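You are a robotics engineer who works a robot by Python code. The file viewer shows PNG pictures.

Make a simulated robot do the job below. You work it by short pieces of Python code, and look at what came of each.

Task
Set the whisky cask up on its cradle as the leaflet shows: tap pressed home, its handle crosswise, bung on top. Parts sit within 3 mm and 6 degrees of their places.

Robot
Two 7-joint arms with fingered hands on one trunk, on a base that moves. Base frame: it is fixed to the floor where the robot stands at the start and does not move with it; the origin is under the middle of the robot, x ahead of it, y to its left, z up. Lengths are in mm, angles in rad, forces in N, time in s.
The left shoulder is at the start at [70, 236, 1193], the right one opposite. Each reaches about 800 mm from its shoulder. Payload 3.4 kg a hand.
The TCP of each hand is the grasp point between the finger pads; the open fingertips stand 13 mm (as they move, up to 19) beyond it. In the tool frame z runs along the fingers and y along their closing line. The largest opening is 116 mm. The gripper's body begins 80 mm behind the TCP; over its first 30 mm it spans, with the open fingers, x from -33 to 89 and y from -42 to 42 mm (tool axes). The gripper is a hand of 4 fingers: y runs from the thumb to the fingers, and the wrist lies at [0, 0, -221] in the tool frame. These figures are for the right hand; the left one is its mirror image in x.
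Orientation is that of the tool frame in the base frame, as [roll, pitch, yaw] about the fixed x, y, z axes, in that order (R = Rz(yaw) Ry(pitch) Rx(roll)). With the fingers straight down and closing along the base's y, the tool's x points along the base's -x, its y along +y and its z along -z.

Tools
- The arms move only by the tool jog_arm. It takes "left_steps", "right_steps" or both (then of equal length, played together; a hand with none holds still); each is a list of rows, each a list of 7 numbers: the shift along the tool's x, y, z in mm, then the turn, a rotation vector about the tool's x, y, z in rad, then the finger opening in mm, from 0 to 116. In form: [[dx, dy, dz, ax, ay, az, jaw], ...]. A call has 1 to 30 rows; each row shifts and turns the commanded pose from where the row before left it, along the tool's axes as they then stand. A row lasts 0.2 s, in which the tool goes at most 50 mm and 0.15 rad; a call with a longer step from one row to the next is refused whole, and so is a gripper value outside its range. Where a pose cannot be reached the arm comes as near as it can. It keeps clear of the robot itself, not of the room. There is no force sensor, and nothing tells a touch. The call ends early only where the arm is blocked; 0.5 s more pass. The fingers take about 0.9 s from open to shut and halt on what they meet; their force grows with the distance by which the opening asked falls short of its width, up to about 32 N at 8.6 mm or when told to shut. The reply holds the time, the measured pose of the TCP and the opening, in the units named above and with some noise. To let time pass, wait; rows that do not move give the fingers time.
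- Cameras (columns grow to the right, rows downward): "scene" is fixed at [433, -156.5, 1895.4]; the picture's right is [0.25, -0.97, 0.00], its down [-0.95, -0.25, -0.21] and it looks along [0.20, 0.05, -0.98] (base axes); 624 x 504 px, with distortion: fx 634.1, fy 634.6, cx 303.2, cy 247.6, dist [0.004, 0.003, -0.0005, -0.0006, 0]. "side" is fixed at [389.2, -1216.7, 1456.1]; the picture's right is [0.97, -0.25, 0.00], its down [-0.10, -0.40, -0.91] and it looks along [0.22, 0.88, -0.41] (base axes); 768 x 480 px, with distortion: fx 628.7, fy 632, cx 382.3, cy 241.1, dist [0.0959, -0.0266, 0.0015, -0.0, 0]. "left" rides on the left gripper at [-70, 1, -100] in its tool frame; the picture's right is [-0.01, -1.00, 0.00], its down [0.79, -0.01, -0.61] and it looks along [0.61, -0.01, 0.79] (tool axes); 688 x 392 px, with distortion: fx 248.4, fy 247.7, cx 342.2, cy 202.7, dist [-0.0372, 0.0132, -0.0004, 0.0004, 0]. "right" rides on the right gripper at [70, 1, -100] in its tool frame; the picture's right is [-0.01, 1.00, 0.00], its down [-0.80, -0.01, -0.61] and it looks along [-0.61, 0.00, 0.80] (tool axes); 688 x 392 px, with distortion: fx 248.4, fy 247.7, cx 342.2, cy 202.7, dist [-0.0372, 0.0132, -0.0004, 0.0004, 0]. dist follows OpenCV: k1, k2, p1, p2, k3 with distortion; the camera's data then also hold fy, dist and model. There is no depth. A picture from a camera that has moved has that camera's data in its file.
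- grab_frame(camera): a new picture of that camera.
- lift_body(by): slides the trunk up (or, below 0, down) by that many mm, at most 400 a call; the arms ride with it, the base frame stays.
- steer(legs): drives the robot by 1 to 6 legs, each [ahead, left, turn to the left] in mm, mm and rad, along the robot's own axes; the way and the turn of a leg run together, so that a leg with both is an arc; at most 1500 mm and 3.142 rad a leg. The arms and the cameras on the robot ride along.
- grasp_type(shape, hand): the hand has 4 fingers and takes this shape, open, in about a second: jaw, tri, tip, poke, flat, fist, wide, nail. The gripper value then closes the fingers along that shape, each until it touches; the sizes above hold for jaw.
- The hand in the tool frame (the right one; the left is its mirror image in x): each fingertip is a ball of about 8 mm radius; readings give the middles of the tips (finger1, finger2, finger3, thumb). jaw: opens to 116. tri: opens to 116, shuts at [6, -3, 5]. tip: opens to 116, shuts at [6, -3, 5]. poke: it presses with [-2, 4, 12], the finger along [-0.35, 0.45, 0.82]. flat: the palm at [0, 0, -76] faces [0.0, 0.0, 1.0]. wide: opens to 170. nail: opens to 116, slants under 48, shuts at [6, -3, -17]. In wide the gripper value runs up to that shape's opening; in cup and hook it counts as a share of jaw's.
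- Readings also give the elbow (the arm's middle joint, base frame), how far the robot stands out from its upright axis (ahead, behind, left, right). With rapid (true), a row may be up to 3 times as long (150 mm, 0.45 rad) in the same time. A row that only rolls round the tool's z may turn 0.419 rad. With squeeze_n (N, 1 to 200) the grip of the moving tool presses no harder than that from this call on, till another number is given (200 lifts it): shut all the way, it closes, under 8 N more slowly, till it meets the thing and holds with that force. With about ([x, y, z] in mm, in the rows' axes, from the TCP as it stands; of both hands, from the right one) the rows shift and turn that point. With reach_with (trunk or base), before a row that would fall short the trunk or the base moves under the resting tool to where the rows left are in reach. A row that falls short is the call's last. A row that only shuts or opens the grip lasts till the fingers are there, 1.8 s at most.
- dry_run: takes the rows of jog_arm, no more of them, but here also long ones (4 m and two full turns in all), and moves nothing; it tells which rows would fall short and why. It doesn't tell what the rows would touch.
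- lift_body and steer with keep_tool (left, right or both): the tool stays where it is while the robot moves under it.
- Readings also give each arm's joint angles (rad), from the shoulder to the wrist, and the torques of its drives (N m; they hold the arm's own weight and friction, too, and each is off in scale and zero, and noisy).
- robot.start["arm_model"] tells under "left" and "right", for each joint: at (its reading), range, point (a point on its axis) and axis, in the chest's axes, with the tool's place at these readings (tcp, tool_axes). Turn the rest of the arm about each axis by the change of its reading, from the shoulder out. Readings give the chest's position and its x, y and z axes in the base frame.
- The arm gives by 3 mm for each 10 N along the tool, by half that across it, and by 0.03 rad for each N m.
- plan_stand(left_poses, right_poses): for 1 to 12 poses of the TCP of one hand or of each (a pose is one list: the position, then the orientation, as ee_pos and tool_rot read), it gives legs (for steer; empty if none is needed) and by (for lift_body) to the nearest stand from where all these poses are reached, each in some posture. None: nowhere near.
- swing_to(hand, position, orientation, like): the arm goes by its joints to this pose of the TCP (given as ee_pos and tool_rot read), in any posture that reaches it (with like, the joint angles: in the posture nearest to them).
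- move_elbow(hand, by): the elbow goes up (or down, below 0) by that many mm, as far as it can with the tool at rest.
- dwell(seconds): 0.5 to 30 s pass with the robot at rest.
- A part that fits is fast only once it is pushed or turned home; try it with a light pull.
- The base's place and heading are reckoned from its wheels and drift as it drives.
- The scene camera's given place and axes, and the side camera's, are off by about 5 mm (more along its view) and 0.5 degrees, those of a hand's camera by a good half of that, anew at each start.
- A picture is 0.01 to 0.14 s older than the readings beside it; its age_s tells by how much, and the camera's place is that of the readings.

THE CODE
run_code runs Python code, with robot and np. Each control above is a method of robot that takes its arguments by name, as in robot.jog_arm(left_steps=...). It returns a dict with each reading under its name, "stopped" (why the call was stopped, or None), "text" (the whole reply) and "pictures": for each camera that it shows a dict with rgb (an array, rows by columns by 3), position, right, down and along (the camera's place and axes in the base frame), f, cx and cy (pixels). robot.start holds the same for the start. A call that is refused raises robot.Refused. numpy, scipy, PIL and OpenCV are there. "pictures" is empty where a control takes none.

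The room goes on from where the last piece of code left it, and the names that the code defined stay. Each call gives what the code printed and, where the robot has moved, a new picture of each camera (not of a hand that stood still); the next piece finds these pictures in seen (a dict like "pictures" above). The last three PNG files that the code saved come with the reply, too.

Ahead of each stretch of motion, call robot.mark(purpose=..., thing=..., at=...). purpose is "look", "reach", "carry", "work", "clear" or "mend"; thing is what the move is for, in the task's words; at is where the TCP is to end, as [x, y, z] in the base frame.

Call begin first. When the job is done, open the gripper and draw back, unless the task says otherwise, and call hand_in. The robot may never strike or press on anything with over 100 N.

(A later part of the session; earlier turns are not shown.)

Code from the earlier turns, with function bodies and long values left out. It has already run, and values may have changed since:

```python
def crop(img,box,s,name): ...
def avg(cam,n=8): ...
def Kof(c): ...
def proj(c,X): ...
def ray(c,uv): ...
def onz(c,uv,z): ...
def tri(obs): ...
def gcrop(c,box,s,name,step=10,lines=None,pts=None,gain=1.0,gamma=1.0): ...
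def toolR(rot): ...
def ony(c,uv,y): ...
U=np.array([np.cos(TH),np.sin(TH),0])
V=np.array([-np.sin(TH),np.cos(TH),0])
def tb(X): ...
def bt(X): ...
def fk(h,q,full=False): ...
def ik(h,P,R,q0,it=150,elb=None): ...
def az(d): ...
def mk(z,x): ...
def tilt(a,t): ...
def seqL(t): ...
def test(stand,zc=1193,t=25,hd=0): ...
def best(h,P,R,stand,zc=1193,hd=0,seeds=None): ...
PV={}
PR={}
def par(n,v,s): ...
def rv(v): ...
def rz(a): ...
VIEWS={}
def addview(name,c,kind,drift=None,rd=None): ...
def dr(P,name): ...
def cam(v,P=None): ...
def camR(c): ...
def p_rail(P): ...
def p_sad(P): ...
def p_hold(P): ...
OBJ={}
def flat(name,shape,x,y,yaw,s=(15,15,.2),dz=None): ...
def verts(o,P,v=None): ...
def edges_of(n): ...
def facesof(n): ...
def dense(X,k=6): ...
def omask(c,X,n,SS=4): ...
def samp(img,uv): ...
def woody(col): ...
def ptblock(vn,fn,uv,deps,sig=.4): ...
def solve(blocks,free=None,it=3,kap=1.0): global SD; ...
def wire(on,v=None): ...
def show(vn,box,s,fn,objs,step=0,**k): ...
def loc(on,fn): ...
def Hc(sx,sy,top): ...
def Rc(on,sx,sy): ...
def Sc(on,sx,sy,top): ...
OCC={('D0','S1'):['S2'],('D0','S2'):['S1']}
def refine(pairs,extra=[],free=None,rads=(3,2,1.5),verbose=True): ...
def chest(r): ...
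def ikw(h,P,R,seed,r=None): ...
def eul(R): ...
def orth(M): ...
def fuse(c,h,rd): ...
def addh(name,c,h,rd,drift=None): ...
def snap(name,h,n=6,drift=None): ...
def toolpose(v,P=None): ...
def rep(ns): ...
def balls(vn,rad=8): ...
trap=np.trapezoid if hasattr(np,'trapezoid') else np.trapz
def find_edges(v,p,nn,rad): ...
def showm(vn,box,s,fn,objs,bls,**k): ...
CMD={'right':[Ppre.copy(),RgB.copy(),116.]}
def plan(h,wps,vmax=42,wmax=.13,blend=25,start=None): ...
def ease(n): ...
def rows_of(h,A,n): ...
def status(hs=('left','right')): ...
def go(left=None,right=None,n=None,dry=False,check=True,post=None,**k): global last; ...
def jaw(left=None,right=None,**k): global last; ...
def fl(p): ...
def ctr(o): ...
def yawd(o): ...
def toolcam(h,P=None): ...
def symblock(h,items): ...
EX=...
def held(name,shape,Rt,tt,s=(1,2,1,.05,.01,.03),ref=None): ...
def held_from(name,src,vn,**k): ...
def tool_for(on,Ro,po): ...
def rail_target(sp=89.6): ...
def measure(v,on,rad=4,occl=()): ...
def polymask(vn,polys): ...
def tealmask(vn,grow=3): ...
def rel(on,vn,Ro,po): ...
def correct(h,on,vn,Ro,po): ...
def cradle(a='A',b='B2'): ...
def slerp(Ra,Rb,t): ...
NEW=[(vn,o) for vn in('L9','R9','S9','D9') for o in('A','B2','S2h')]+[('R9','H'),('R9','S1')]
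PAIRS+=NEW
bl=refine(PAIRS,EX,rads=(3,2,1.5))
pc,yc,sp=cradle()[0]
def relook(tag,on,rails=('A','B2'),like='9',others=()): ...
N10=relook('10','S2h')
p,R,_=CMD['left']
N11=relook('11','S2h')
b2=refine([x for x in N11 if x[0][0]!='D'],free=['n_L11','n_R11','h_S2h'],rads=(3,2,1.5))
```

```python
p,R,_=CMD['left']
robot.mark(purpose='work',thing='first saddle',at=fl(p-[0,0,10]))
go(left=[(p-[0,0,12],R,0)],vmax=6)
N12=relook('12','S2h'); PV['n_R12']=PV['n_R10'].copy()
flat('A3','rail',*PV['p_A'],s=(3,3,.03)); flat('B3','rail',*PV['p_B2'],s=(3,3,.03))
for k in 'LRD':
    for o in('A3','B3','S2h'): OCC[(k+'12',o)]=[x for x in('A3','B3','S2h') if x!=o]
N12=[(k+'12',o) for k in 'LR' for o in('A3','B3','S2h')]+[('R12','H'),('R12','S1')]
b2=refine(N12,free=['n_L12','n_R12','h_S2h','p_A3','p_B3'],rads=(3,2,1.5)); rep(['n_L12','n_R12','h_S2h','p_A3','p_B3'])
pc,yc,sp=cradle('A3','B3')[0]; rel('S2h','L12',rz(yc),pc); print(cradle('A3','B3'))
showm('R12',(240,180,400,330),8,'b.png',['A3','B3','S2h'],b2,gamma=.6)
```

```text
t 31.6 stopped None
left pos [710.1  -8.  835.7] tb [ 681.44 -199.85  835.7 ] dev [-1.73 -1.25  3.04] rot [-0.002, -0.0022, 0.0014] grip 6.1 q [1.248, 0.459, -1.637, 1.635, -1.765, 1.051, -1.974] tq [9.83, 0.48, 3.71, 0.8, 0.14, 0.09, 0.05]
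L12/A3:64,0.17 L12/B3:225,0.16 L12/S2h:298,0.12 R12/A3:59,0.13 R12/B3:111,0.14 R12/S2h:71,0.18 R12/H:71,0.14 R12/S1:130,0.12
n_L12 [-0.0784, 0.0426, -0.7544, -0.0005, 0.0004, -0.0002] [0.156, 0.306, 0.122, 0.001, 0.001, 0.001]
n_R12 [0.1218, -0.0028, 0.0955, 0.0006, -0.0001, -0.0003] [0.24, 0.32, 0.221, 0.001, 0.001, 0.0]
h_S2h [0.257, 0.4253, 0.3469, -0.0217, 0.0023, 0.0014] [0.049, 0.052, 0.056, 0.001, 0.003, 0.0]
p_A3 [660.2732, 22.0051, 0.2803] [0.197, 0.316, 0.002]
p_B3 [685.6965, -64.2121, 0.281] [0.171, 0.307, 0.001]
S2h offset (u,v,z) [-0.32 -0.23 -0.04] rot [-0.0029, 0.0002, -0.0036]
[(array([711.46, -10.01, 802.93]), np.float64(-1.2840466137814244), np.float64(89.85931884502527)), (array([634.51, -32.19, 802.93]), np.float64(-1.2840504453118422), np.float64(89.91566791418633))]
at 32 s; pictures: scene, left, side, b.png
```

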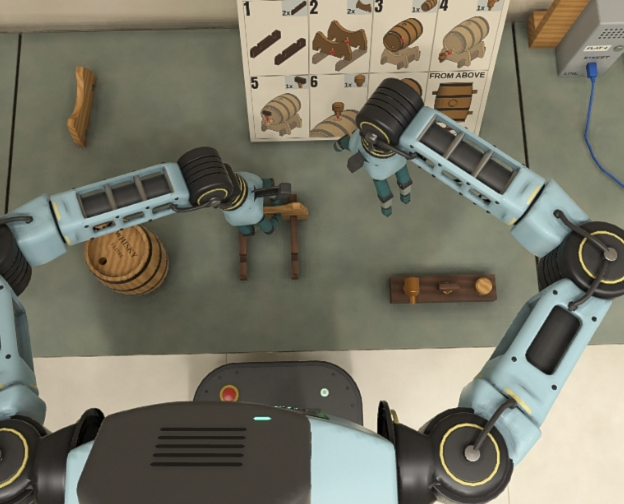

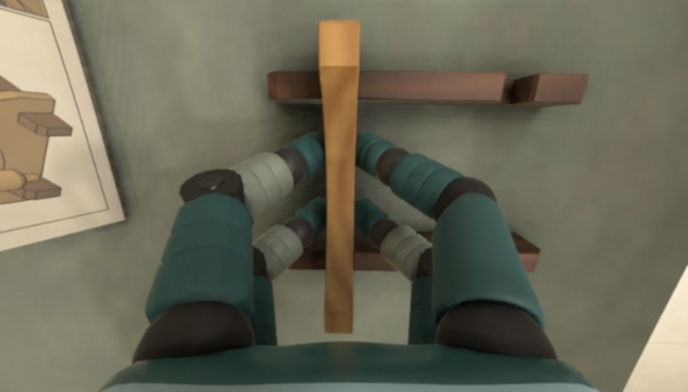

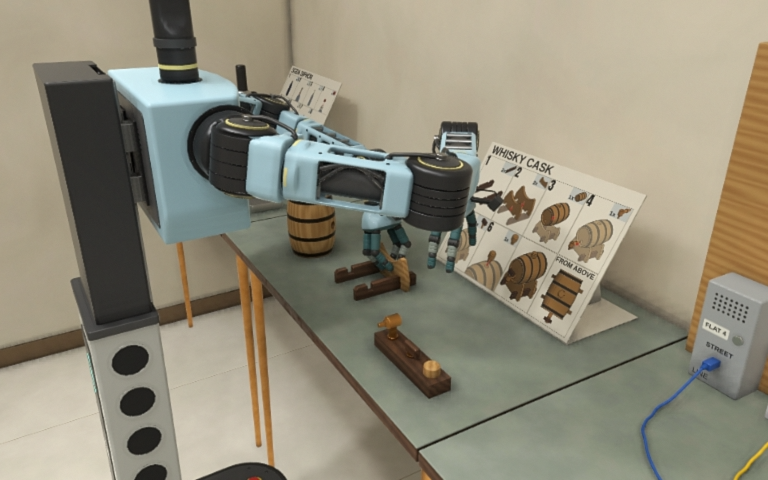

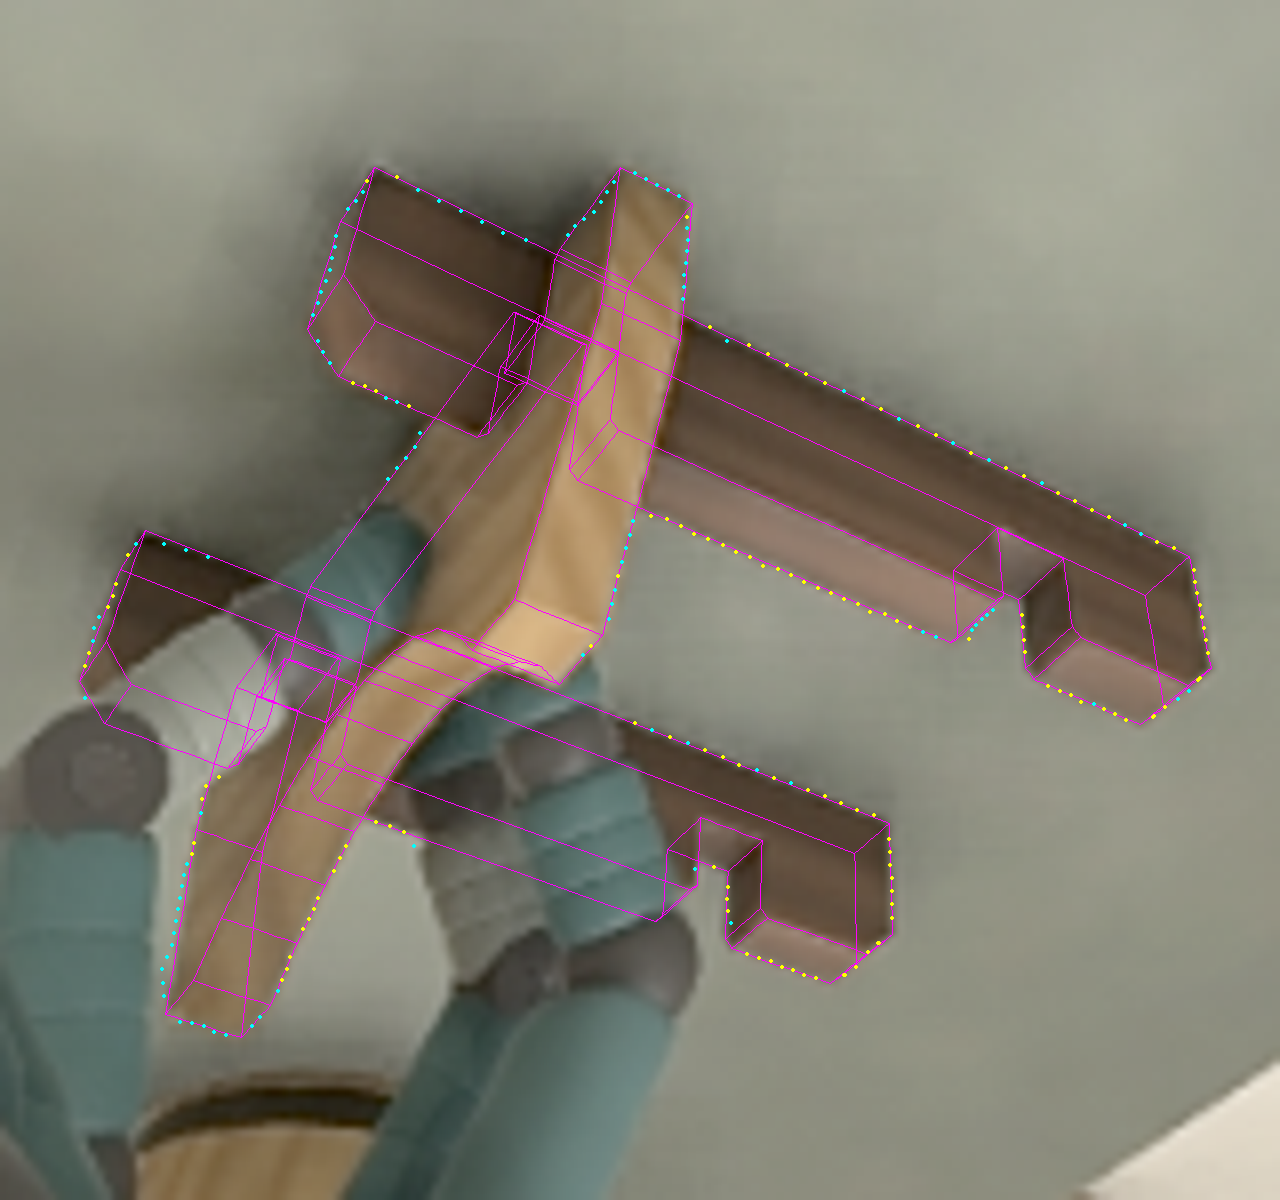

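```python
p,R,_=CMD['left']
robot.mark(purpose='clear',thing='first saddle',at=fl(p+[0,0,80]))
go(left=[(p+[0,0,2.5],R,32)],n=3)
RgS1=mk(tilt(yawd('S1'),20),-az(yawd('S1'))); gS1=ctr('S1')+[0,0,34]
robot.mark(purpose='reach',thing='second saddle',at=fl(gS1))
p,R,_=CMD['left']
go(left=[(p+[0,0,95],R,36),(bt([775,-45,945]),slerp(R,RgS1,.55),40),(gS1-RgS1[:,2]*100,RgS1,40),(gS1+[.8,.3,0],RgS1,30)],blend=28)
snap('L13','left'); tealmask('L13',2); snap('R13','right'); tealmask('R13',2); snap('S13','scene'); snap('D13','side')
b2=refine([('L13','S1')],free=['n_L13'],rads=(4,2,1.5)); rep(['n_L13'])
R_,p_=toolpose('L13'); print(R_.T@(ctr('S1')+[0,0,34]-p_),(R_.T@az(yawd('S1'))).round(4).tolist())
```

```text
t 33.6 stopped None
left pos [710.   -6.9 834.7] tb [ 681.64 -198.77  834.7 ] dev [-1.83 -0.15 -0.46] rot [-0.0017, -0.0031, 0.0007] grip 32.0 q [1.248, 0.461, -1.637, 1.637, -1.765, 1.052, -1.974] tq [12.54, -0.52, 5.83, 1.21, 0.13, -0.45, 0.13]
t 39.1 stopped None
left pos [819.  372.4 836.9] tb [889.22 136.88 836.9 ] dev [-1.77 -0.06 -0.03] rot [-0.0029, 0.0026, -0.0039] grip 30.4 q [1.251, 0.651, -1.485, 0.916, -1.773, 0.988, -1.379] tq [15.71, 1.35, 4.6, 0.42, 0.02, -0.3, 0.14]
L13/S1:309,0.18
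n_L13 [0.7595, -0.3901, -0.7374, -0.0006, 0.0002, -0.0024] [0.048, 0.029, 0.078, 0.001, 0.001, 0.0]
[-0.95  0.17 -0.85] [-0.9408, 0.0049, 0.339]
at 39 s; pictures: scene, left, side
```

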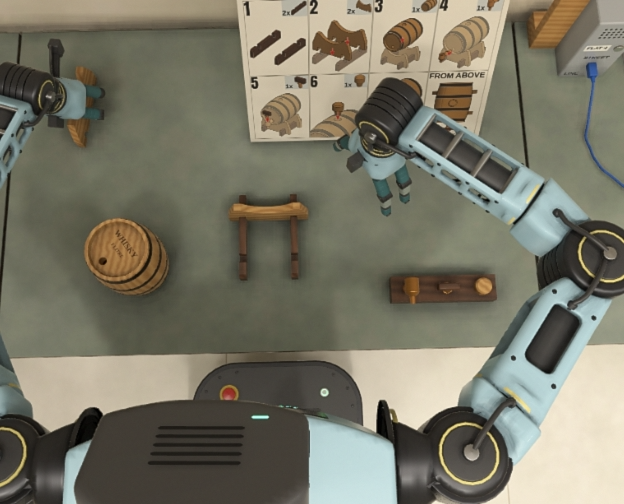

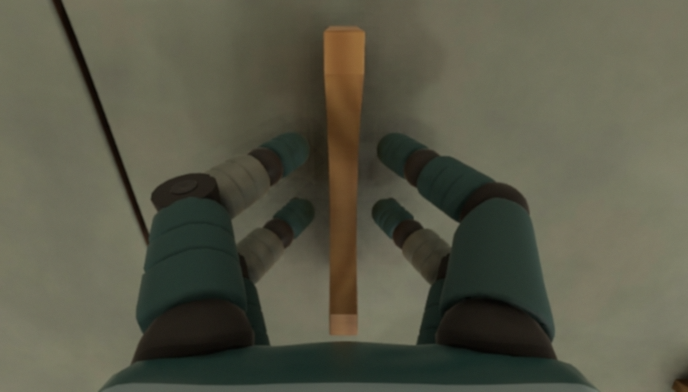

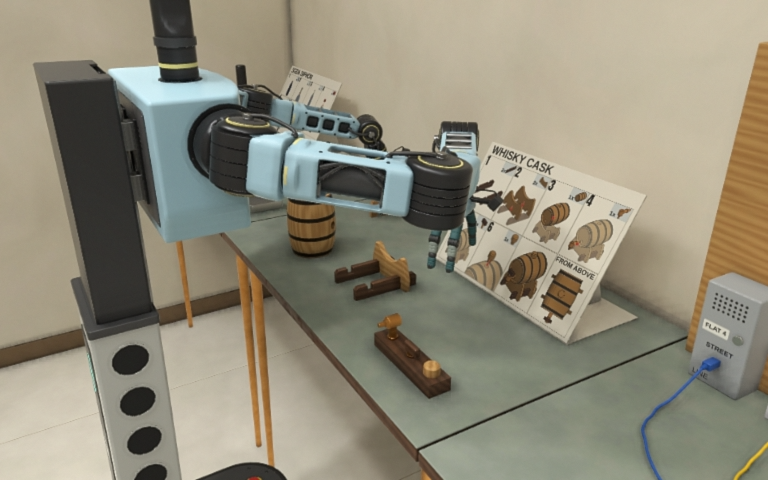

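```python
PV['n_R13']=PV['n_R12'].copy()
flat('F','sad',pc[0],pc[1],yc,s=(3,3,.03))
for k in 'RSD':
    for o in('A3','B3','F'): OCC[(k+'13',o)]=[x for x in('A3','B3','F') if x!=o]
N13=[(k+'13',o) for k in 'RSD' for o in('A3','B3','F')]+[('R13','H')]
b2=refine(N13,free=['n_R13','p_A3','p_B3','p_F'],rads=(3,2,1.5)); rep(['n_R13','p_A3','p_B3','p_F']); print(cradle('A3','B3'))
jaw(left=0,squeeze_n=25)
held_from('S1h','S1','L13'); PV['h_S1h']=np.array([.2,.4,.1,-.02,0,0])
pc,yc,_=cradle('A3','B3')[1]
pT,RT=tool_for('S1h',rz(yc),pc); pl_,Rl_,_=CMD['left']
robot.mark(purpose='carry',thing='second saddle',at=fl(pT))
go(left=[(pl_+[0,0,85],Rl_,0),(bt([770,-50,937]),slerp(Rl_,RT,.55),0),(pT+[0,0,105],RT,0),(pT+[1.5,.4,38],RT,0)],blend=25)
N14=relook('14','S1h',rails=('A3','B3'),others=('F',)); PV['n_R14']=PV['n_R12'].copy()
VIEWS['L14']['mask'][:]=False; tealmask('L14',2); polymask('L14',[[(180,175),(255,165),(255,300),(160,300)],[(370,222),(420,222),(430,290),(380,270)],[(255,220),(315,215),(310,260),(255,290)]])
b2=refine([x for x in N14 if x[0][0]!='D']+[('R14','H')],free=['n_L14','n_R14','h_S1h'],rads=(6,4,2,1.5)); rep(['n_L14','n_R14','h_S1h'])
rel('S1h','L14',rz(yc),pc)
showm('R14',(240,180,420,330),7,'b.png',['A3','B3','S1h','F'],b2,gamma=.6)
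showm('L14',(120,0,440,340),3.5,'a.png',['A3','B3','S1h','F'],b2,gamma=.6)
```

```text
R13/A3:95,0.09 R13/B3:111,0.13 R13/F:81,0.10 S13/A3:67,0.16 S13/B3:114,0.16 S13/F:70,0.13 D13/A3:50,0.11 D13/B3:54,0.12 D13/F:30,0.12 R13/H:71,0.11
n_R13 [-0.8856, -0.1746, 0.687, 0.0005, 0.0008, 0.0005] [0.234, 0.259, 0.238, 0.001, 0.001, 0.001]
p_A3 [660.25, 22.8528, 0.2824] [0.204, 0.182, 0.003]
p_B3 [685.2244, -63.6592, 0.2798] [0.185, 0.155, 0.002]
p_F [711.1629, -9.4412, -1.2853] [0.152, 0.269, 0.002]
[(array([711.2 ,  -9.3 , 802.93]), np.float64(-1.2897554749522016), np.float64(90.15024916243986)), (array([634.27, -31.51, 802.93]), np.float64(-1.2897556861438981), np.float64(89.93930083357188))]
t 40.5 stopped None
left pos [819.2 372.4 836.6] tb [889.41 136.83 836.6 ] dev [-1.57 -0.06 -0.33] rot [-0.0029, 0.0026, -0.0039] grip 7.4 q [1.251, 0.651, -1.485, 0.916, -1.773, 0.988, -1.379] tq [15.28, 2.35, 4.96, 0.89, 0.03, -0.45, 0.15]
t 45.7 stopped None
left pos [632.2 -31.4 874.6] tb [ 600.12 -201.3   874.6 ] dev [-2.65 -0.86  0.9 ] rot [0.0011, -0.0011, -0.0009] grip 7.6 q [1.292, 0.562, -1.648, 2.011, -1.866, 1.126, -1.688] tq [10.9, 0.54, 5.67, 1.93, 0.04, -0.53, 0.06]
L14/A3:14,0.21 L14/B3:95,0.27 L14/S1h:323,0.11 L14/F:148,0.20 R14/A3:69,0.10 R14/B3:96,0.10 R14/S1h:87,0.13 R14/F:81,0.09 R14/H:71,0.14
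n_L14 [-0.8583, -0.0902, 0.4682, -0.001, 0.0012, 0.0004] [0.092, 0.071, 0.095, 0.001, 0.001, 0.001]
n_R14 [0.0766, 0.2281, 0.1929, 0.0009, -0.0001, 0.0004] [0.201, 0.191, 0.205, 0.001, 0.001, 0.001]
h_S1h [-0.1634, 0.5952, 0.5973, -0.028, -0.0034, -0.0074] [0.059, 0.06, 0.07, 0.002, 0.002, 0.0]
S1h offset (u,v,z) [-1.68  0.36 38.85] rot [-0.0029, 0.0081, -0.0081]
at 46 s; pictures: scene, left, side, b.png, a.png
```

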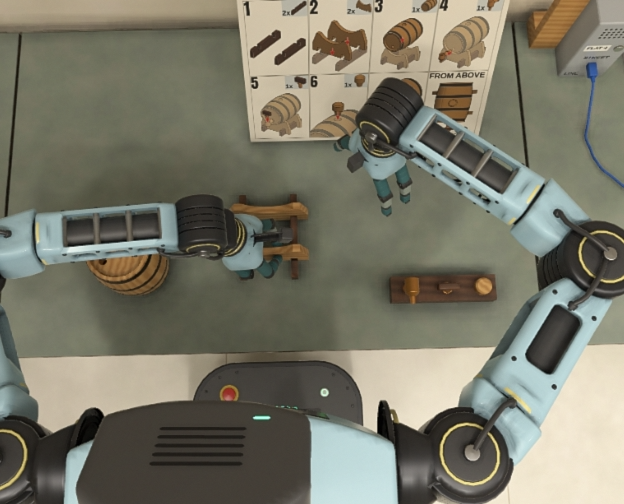

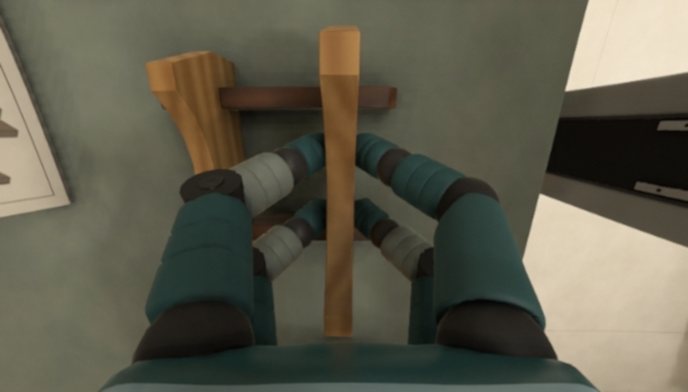

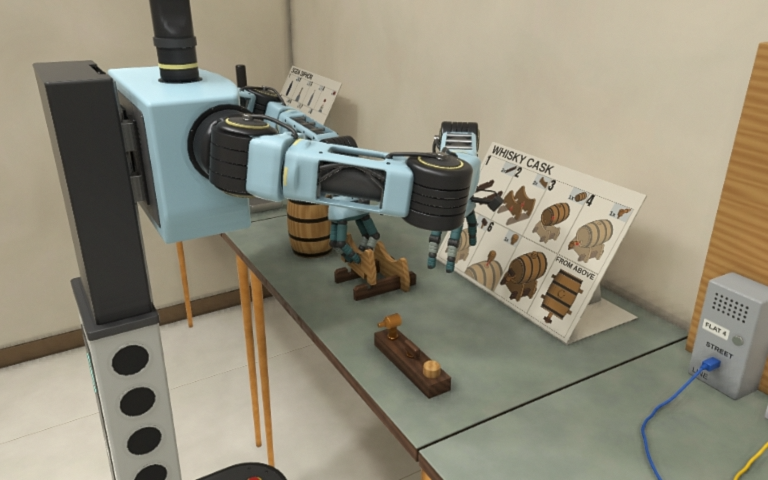

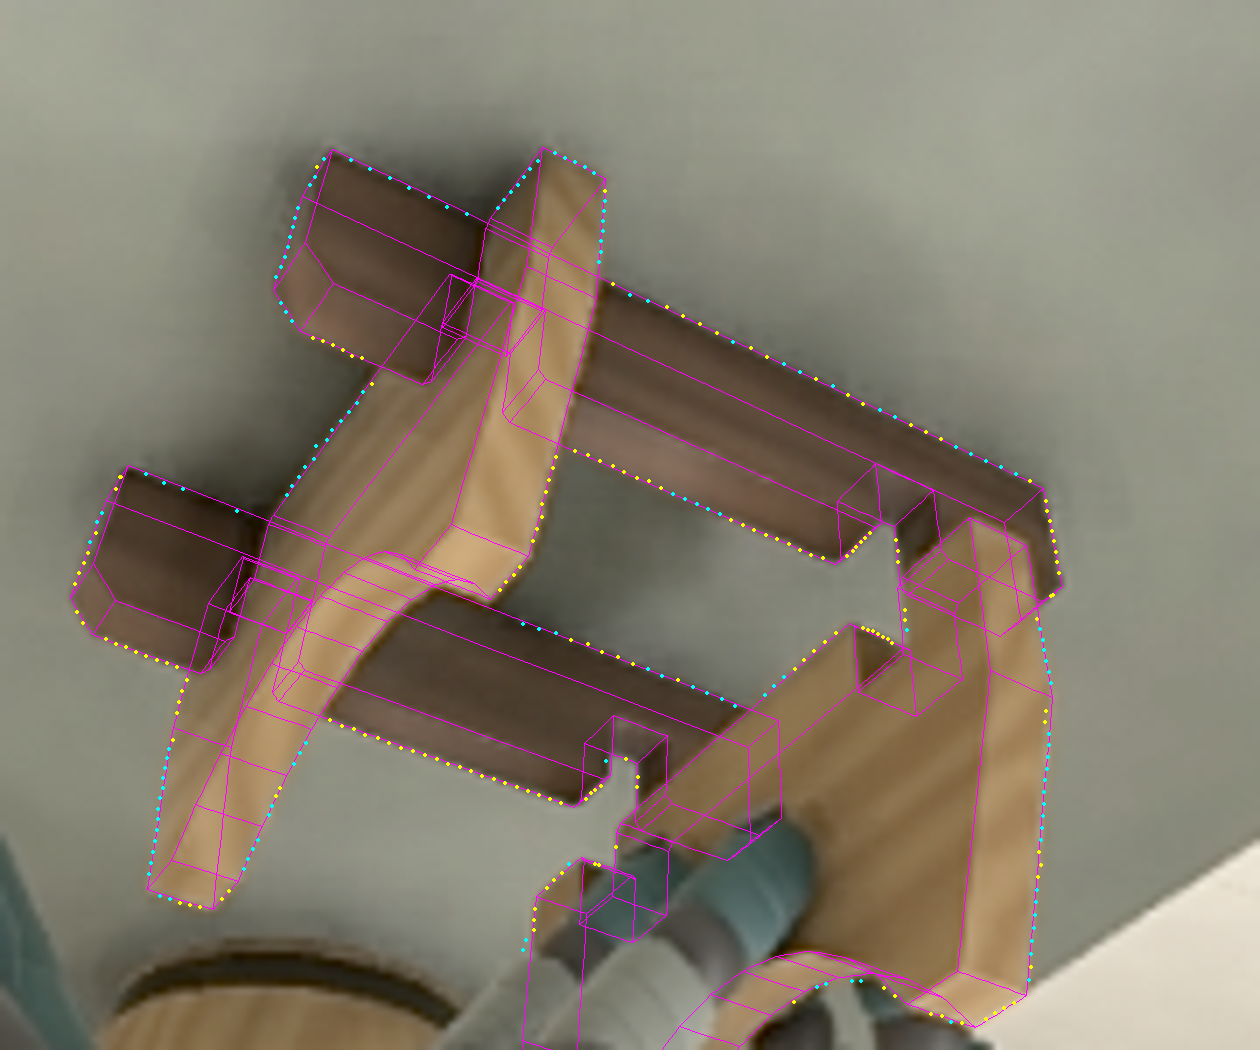

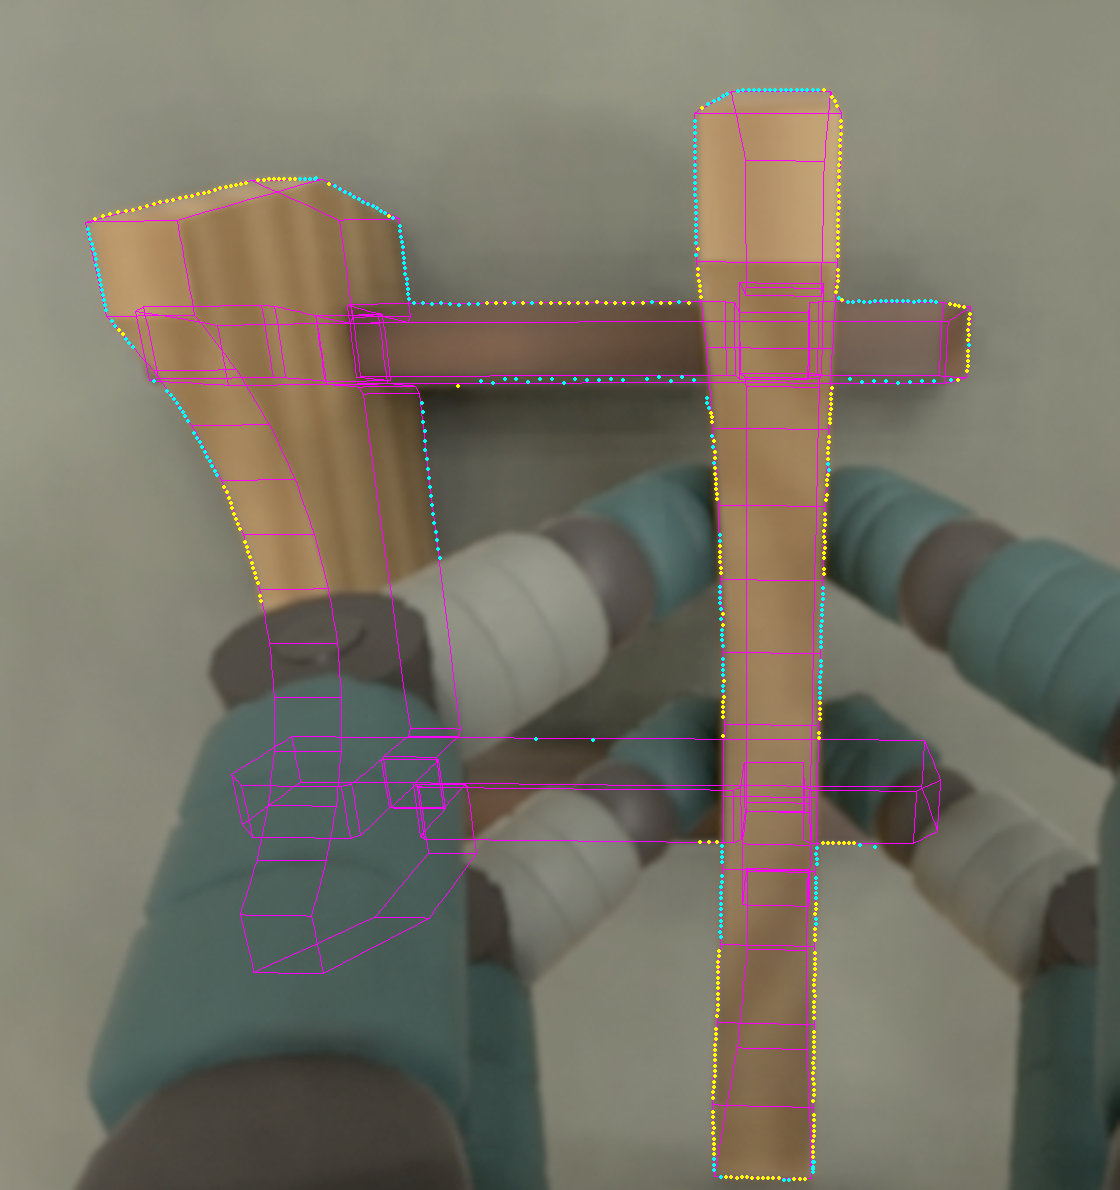

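```python
p,R=correct('left','S1h','L14',rz(yc),pc+[0,0,31]-U*.7+V*.2)
go(left=[(p,R,0),(p-[0,0,22],R,0)],vmax=7,blend=2)
def look2(tag):
    N=relook(tag,'S1h',rails=('A3','B3'),others=('F',)); PV['n_R'+tag]=PV['n_R14'].copy(); VIEWS['L'+tag]['mask']=VIEWS['L14']['mask'].copy()
    b2=refine([x for x in N if x[0][0]!='D']+[('R'+tag,'H')],free=['n_L'+tag,'n_R'+tag,'h_S1h'],rads=(4,2,1.5)); rep(['n_L'+tag,'h_S1h'])
    rel('S1h','L'+tag,rz(yc),pc); showm('R'+tag,(240,180,420,330),7,'b.png',['A3','B3','S1h','F'],b2,gamma=.6)
look2('15')
```

```text
t 47.6 stopped None
left pos [632.8 -31.4 845.3] tb [ 600.69 -201.46  845.3 ] dev [-2.81 -0.81  1.45] rot [-0.001, -0.0012, -0.0024] grip 8.1 q [1.241, 0.548, -1.686, 1.963, -1.934, 1.075, -1.691] tq [11.19, 0.44, 5.77, 2.11, 0.02, -0.46, 0.07]
L15/A3:33,0.27 L15/B3:112,0.28 L15/S1h:288,0.11 L15/F:238,0.23 R15/A3:47,0.09 R15/B3:76,0.16 R15/S1h:62,0.13 R15/F:82,0.13 R15/H:70,0.11
n_L15 [0.1225, -0.4646, 0.1641, -0.0039, 0.0004, 0.0053] [0.063, 0.047, 0.065, 0.001, 0.001, 0.001]
h_S1h [-0.1411, 0.4209, 0.7021, -0.0224, -0.0091, -0.0091] [0.043, 0.053, 0.07, 0.001, 0.002, 0.0]
S1h offset (u,v,z) [0.33 0.02 8.84] rot [-0.0103, -0.0047, 0.0028]
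at 48 s; pictures: scene, left, side, b.png
```

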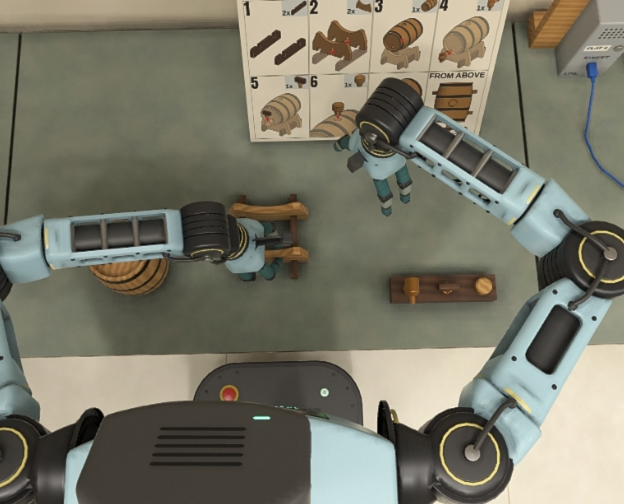

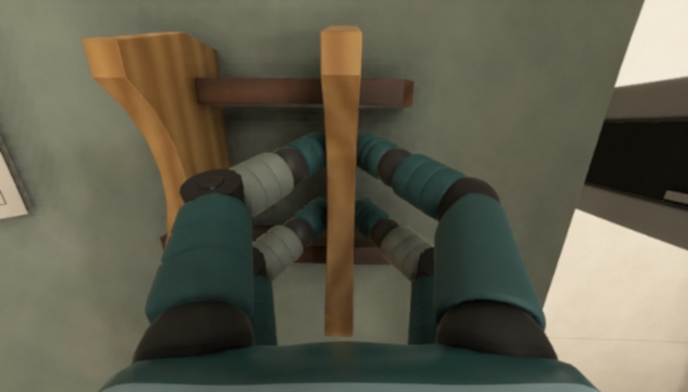

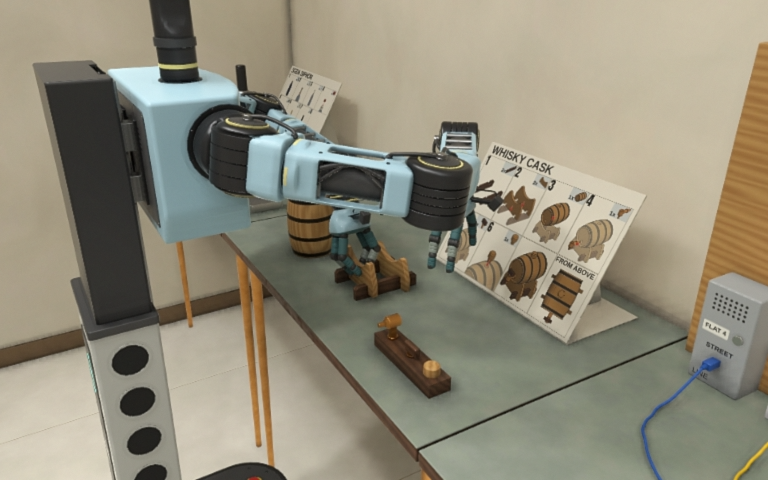

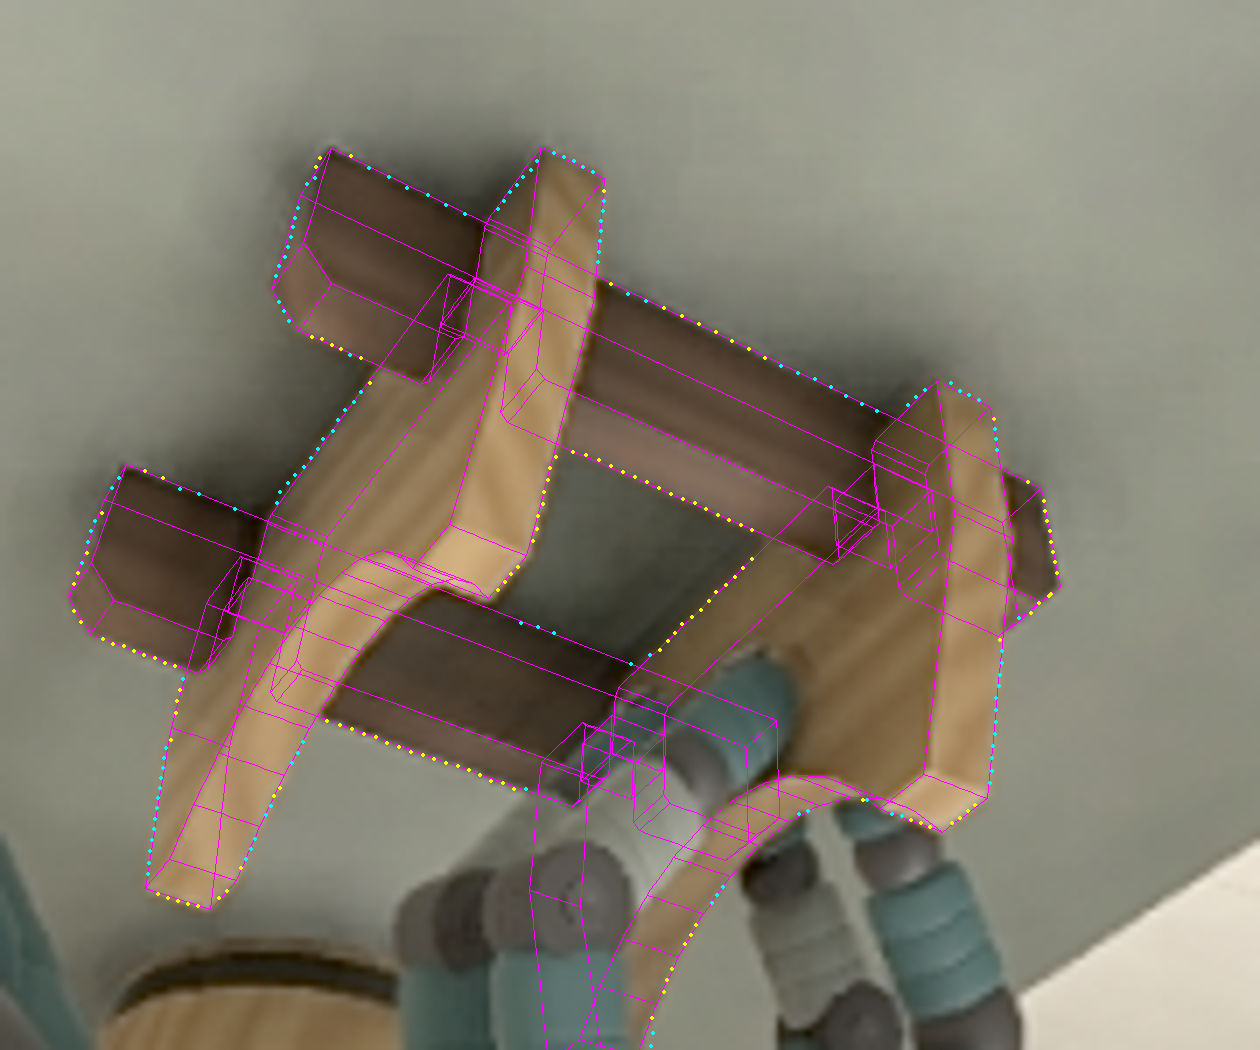

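```python
p,R,_=CMD['left']
robot.mark(purpose='work',thing='second saddle',at=fl(p-[0,0,9]))
go(left=[(p-[0,0,12],rv(U*.004)@R,0)],vmax=6)
look2('16')
```

```text
t 48.7 stopped None
left pos [634.5 -30.3 835. ] tb [ 602.63 -200.87  835.  ] dev [-1.11  0.29  3.15] rot [-0.006, -0.0055, 0.0006] grip 8.3 q [1.248, 0.541, -1.717, 1.95, -1.939, 1.044, -1.689] tq [8.22, -0.31, 3.07, 0.89, 0.07, -0.08, 0.07]
L16/A3:39,0.18 L16/B3:118,0.31 L16/S1h:297,0.13 L16/F:309,0.28 R16/A3:44,0.13 R16/B3:75,0.19 R16/S1h:54,0.16 R16/F:79,0.13 R16/H:70,0.14
n_L16 [-0.3815, -0.9021, 0.4154, -0.0043, -0.0004, 0.0064] [0.05, 0.046, 0.06, 0.001, 0.001, 0.001]
h_S1h [-0.2304, 0.4399, 0.9345, -0.0269, -0.0044, -0.0094] [0.045, 0.053, 0.073, 0.001, 0.002, 0.0]
S1h offset (u,v,z) [0.31 0.24 0.1 ] rot [-0.0082, -0.0034, 0.0049]
at 49 s; pictures: scene, left, side, b.png
```

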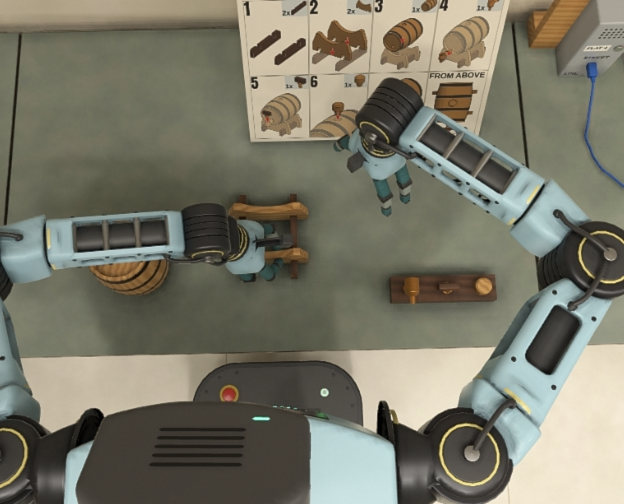

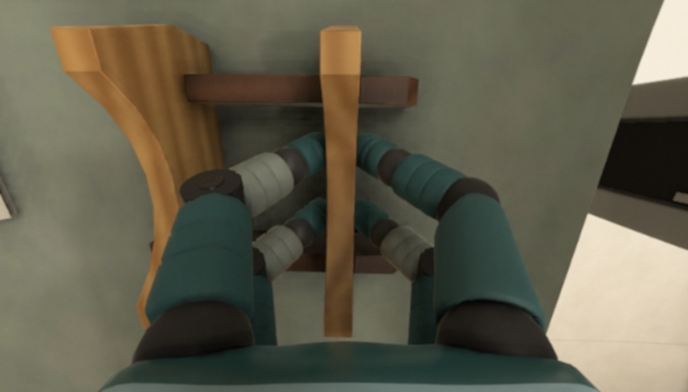

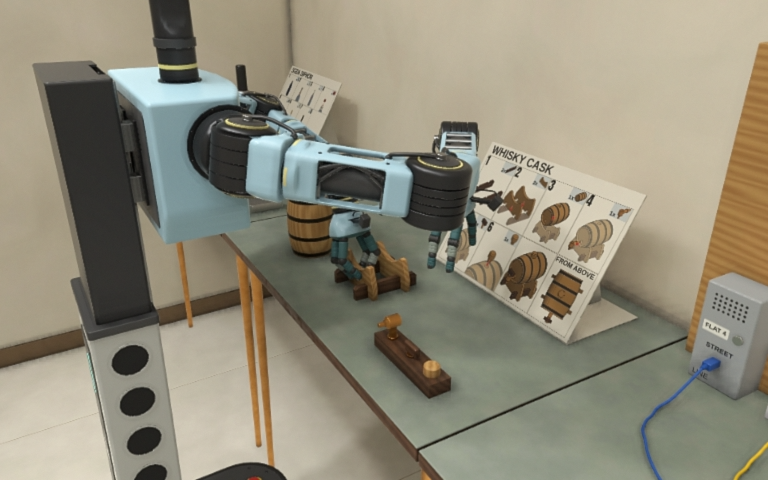

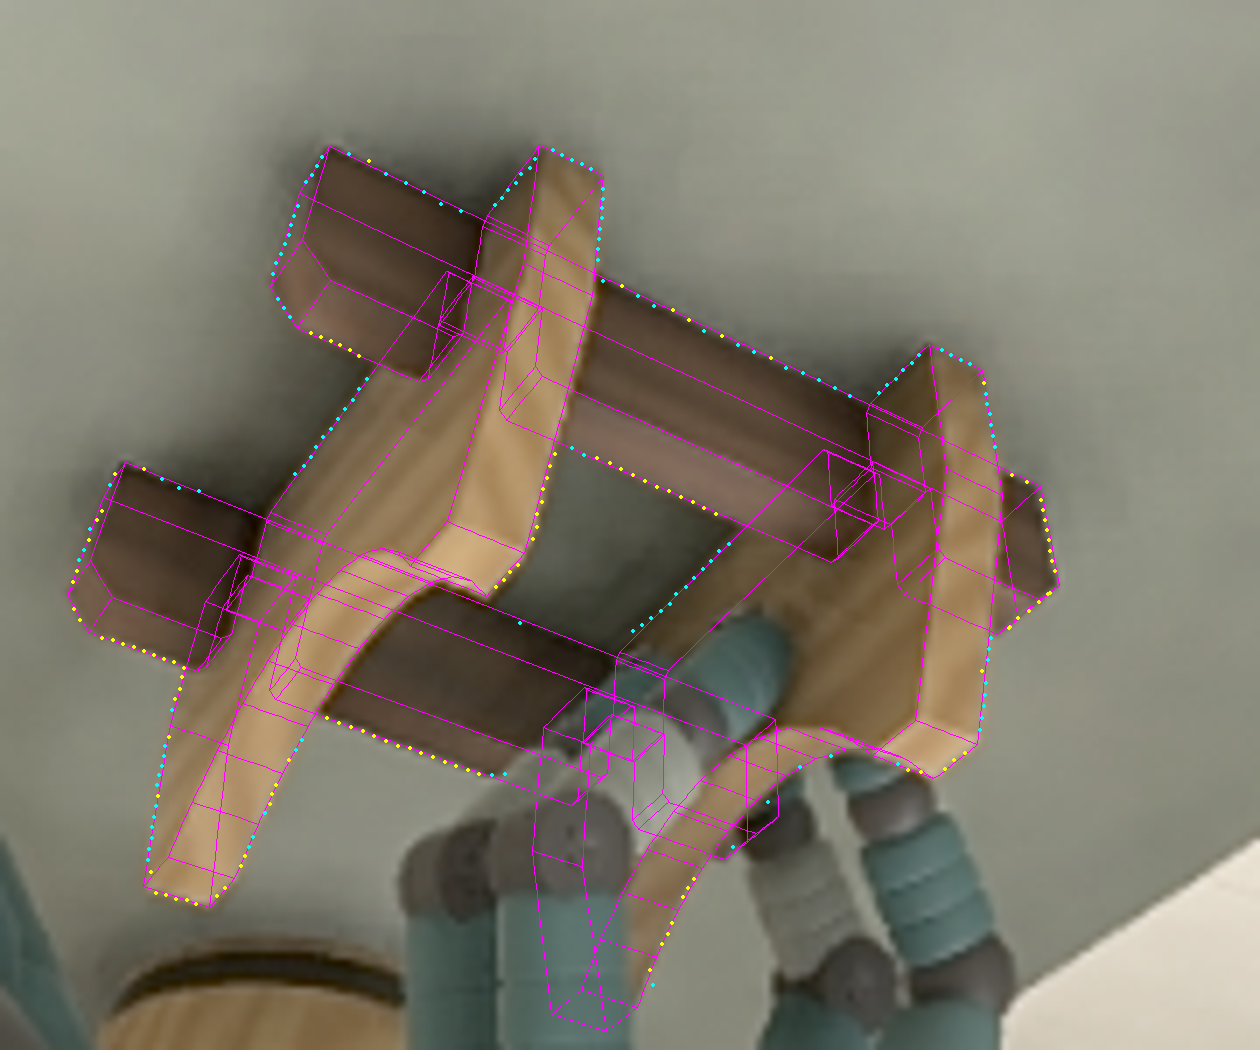

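```python
print(tri([(cam('S0'),(102.3,260.7)),(cam('D0'),(299.2,193)),(cam('L1'),(246.3,134))]))
print(tri([(cam('S0'),(117.3,248.8)),(cam('D0'),(309.5,192))]))
print(tri([(cam('R1'),(662.3,128.7)),(cam('D0'),(332.2,224.5))]))
par('cask',[75,57,50,43.5,8,28,6,8,.6],[3,2,2,2,2,2,1,1.5,.4]) # half length,R mid,R end,rim inner,recess,tap offset,tap r,bung r,hoop thickness
par('hoop',[19.5,27.5,63,71],[3,3,3,3])
def cr(P,z): L,Rm,Re=P['cask'][:3]; return Rm-(Rm-Re)*(z/L)**2
def cask_curves(P,N=72):
    L,Rm,Re,Ri,rc,e,rt,rb,ht=P['cask']; th=np.linspace(0,2*np.pi,N,endpoint=False); rad=np.c_[np.cos(th),np.sin(th),0*th]; tan=np.c_[-np.sin(th),np.cos(th),0*th]; ez=np.tile([0,0,1.],(N,1)); out={}
    for s in(1,-1):
        for i,z in enumerate(P['hoop']):
            out['h%d%+d'%(i,s)]=(rad*(cr(P,z)+ht*.6)+ez*s*z,tan,ez*s*(1 if i%2==0 else -1),rad+ez*s*(2*(Rm-Re)*z/L**2))
    k=slice(0,N,2)
    out['tap']=((rad*rt+[-e,0,L-rc])[k],tan[k],-rad[k],ez[k])
    y,z=rb*np.cos(th),rb*np.sin(th); out['bung']=(np.c_[np.sqrt(Rm**2-y**2),y,z][k],np.c_[0*th,-z,y][k]/rb,-np.c_[0*th,y,z][k]/rb,np.tile([1.,0,0],(N,1))[k])
    out['rim']=(rad*Re+ez*L,tan,-rad,ez); out['rimin']=(rad*Ri+ez*L,tan,-rad,ez); out['floor']=(rad*Ri+ez*(L-rc),tan,rad,ez)
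    return out
def standing(name,x,y,a):
    par('p_'+name,[x,y,a],[10,10,.2]); OBJ[name]=dict(deps=['p_'+name,'cask','hoop','z0'],pose=lambda P,v=None:(rz(P['p_'+name][2]),np.r_[P['p_'+name][:2],P['z0'][0]+P['cask'][0]]))
def cwire(on,vn,keys=None):
    R,t=OBJ[on]['pose'](PV,VIEWS[vn]); c=cam(vn); ls=[]
    for k,(X,T,D,Nn) in cask_curves(PV).items():
        if keys and k not in keys: continue
        X=X@R.T+t; vis=((c['position']-X)*(Nn@R.T)).sum(1)>0
        ls+=[np.array([X[i],X[(i+1)%len(X)]]) for i in range(len(X)) if vis[i] and vis[(i+1)%len(X)]]
    return ls
def lum_edges(v,p,nn,rad,minc=18):
    s=np.arange(-rad-3,rad+3.01,.25); L=samp(v['f32'],p[:,None]+nn[:,None]*s[None,:,None])[...,:2].mean(-1); J=np.arange(12,len(s)-12)
    g=(L[:,J-3]-L[:,J+3])*np.exp(-(s[J]/(1.5*rad))**2); j=J[np.argmax(g,1)]; keep=[];off=[]
    for i,jj in enumerate(j):
        a,b=L[i,jj-6],L[i,jj+6]
        if a-b<minc or b>.72*a: continue
        keep.append(i); off.append(s[jj-6]+trap(np.clip((L[i,jj-6:jj+7]-b)/(a-b),-.2,1.2),dx=.25))
    return np.array(keep,int),np.array(off)
def mcurves(vn,on,keys,rad=3,curves=None,mincos=.3,sig=.6):
    v=VIEWS[vn]; o=OBJ[on]; c=cam(v); R,t=o['pose'](PV,v); curves=curves or cask_curves; C=curves(PV); H,W=v['rgb'].shape[:2]; sel=[];tg=[];NN=[];wt=[]
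    for k in keys:
        X,T,D,Nn=C[k]; X=X@R.T+t; w=c['position']-X; dep=-w@c['R'][2]; w/=np.linalg.norm(w,axis=1)[:,None]
        ok=((w*(Nn@R.T)).sum(1)>mincos)&(dep>25)
        p=proj(c,X); d=proj(c,X+.1*T@R.T)-p; d/=np.linalg.norm(d,axis=1)[:,None]; nn=np.c_[d[:,1],-d[:,0]]; nn*=np.sign(((proj(c,X+.1*D@R.T)-p)*nn).sum(1))[:,None]
        ok&=(p[:,0]>4)&(p[:,0]<W-5)&(p[:,1]>4)&(p[:,1]<H-5)
        if 'mask' in v: ok&=~v['mask'][np.clip(p[:,1].round().astype(int),0,H-1),np.clip(p[:,0].round().astype(int),0,W-1)]
        idx=np.where(ok)[0]
        if len(idx)==0: continue
        if k=='rim':
            kp,off,ww=find_edges(v,p[idx],-nn[idx],rad); off=-off
        else: kp,off=lum_edges(v,p[idx],nn[idx],rad); ww=np.ones(len(kp))*(.4 if k=='rimin' else 1)
        if len(kp)==0: continue
        idx=idx[kp]; sel.append((k,idx)); tg.append(p[idx]+nn[idx]*off[:,None]); NN.append(nn[idx]); wt.append(ww)
    if not sel: return None
    tg=np.concatenate(tg); NN=np.concatenate(NN); wt=np.concatenate(wt)
    def res(P):
        C=curves(P); R,t=o['pose'](P,v); X=np.concatenate([C[k][0][i] for k,i in sel])@R.T+t; return ((proj(cam(v,P),X)-tg)*NN).sum(1)
    deps=list(dict.fromkeys(v['deps']+o['deps']+['n_'+v[w] for w in('with_left','with_right') if w in v and 'inhand' in o]))
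    return dict(res=res,deps=deps,sig=sig/wt,tg=tg,name=(vn,on),wt=wt)
HO=['h%d%+d'%(i,s) for i in range(4) for s in(1,-1)]
def crefine(items,free,extra=[],rads=(3,2,1.5),pairs=[]):
    for rad in rads:
        bl=[b for b in (mcurves(vn,on,keys,rad) for vn,on,keys in items) if b]+[b for b in (measure(VIEWS[v],o,min(rad,3),OCC.get((v,o),())) for v,o in pairs) if b]
        solve(bl+extra,free,it=2,kap=max(1,rad/1.5))
    print(' '.join('%s/%s:%d,%.2f'%(*b['name'],len(b['tg']),np.median(np.abs(b['res'](PV)))) for b in bl)); return bl
X=tri([(cam('S0'),(117.3,248.8)),(cam('D0'),(309.5,192))])[0]
standing('C',X[0],X[1],np.radians(-40))
show('L1',(205,40,335,175),8,'a.png',[cwire('C','L1')]); show('R1',(600,25,688,160),8,'b.png',[cwire('C','R1')]); show('D0',(278,178,345,262),12,'c.png',[cwire('C','D0')])
```

```text
(array([542.21, 202.54, 944.27]), [[-0.3, -0.4], [0.1, 0.2], [0.3, 0.6]])
(array([564.35, 182.62, 952.36]), [[-0.0, 0.1], [0.1, -0.0]])
(array([610.06, 149.86, 878.25]), [[-0.0, 0.0], [-0.0, -0.0]])
at 49 s; pictures: a.png, b.png, c.png
```

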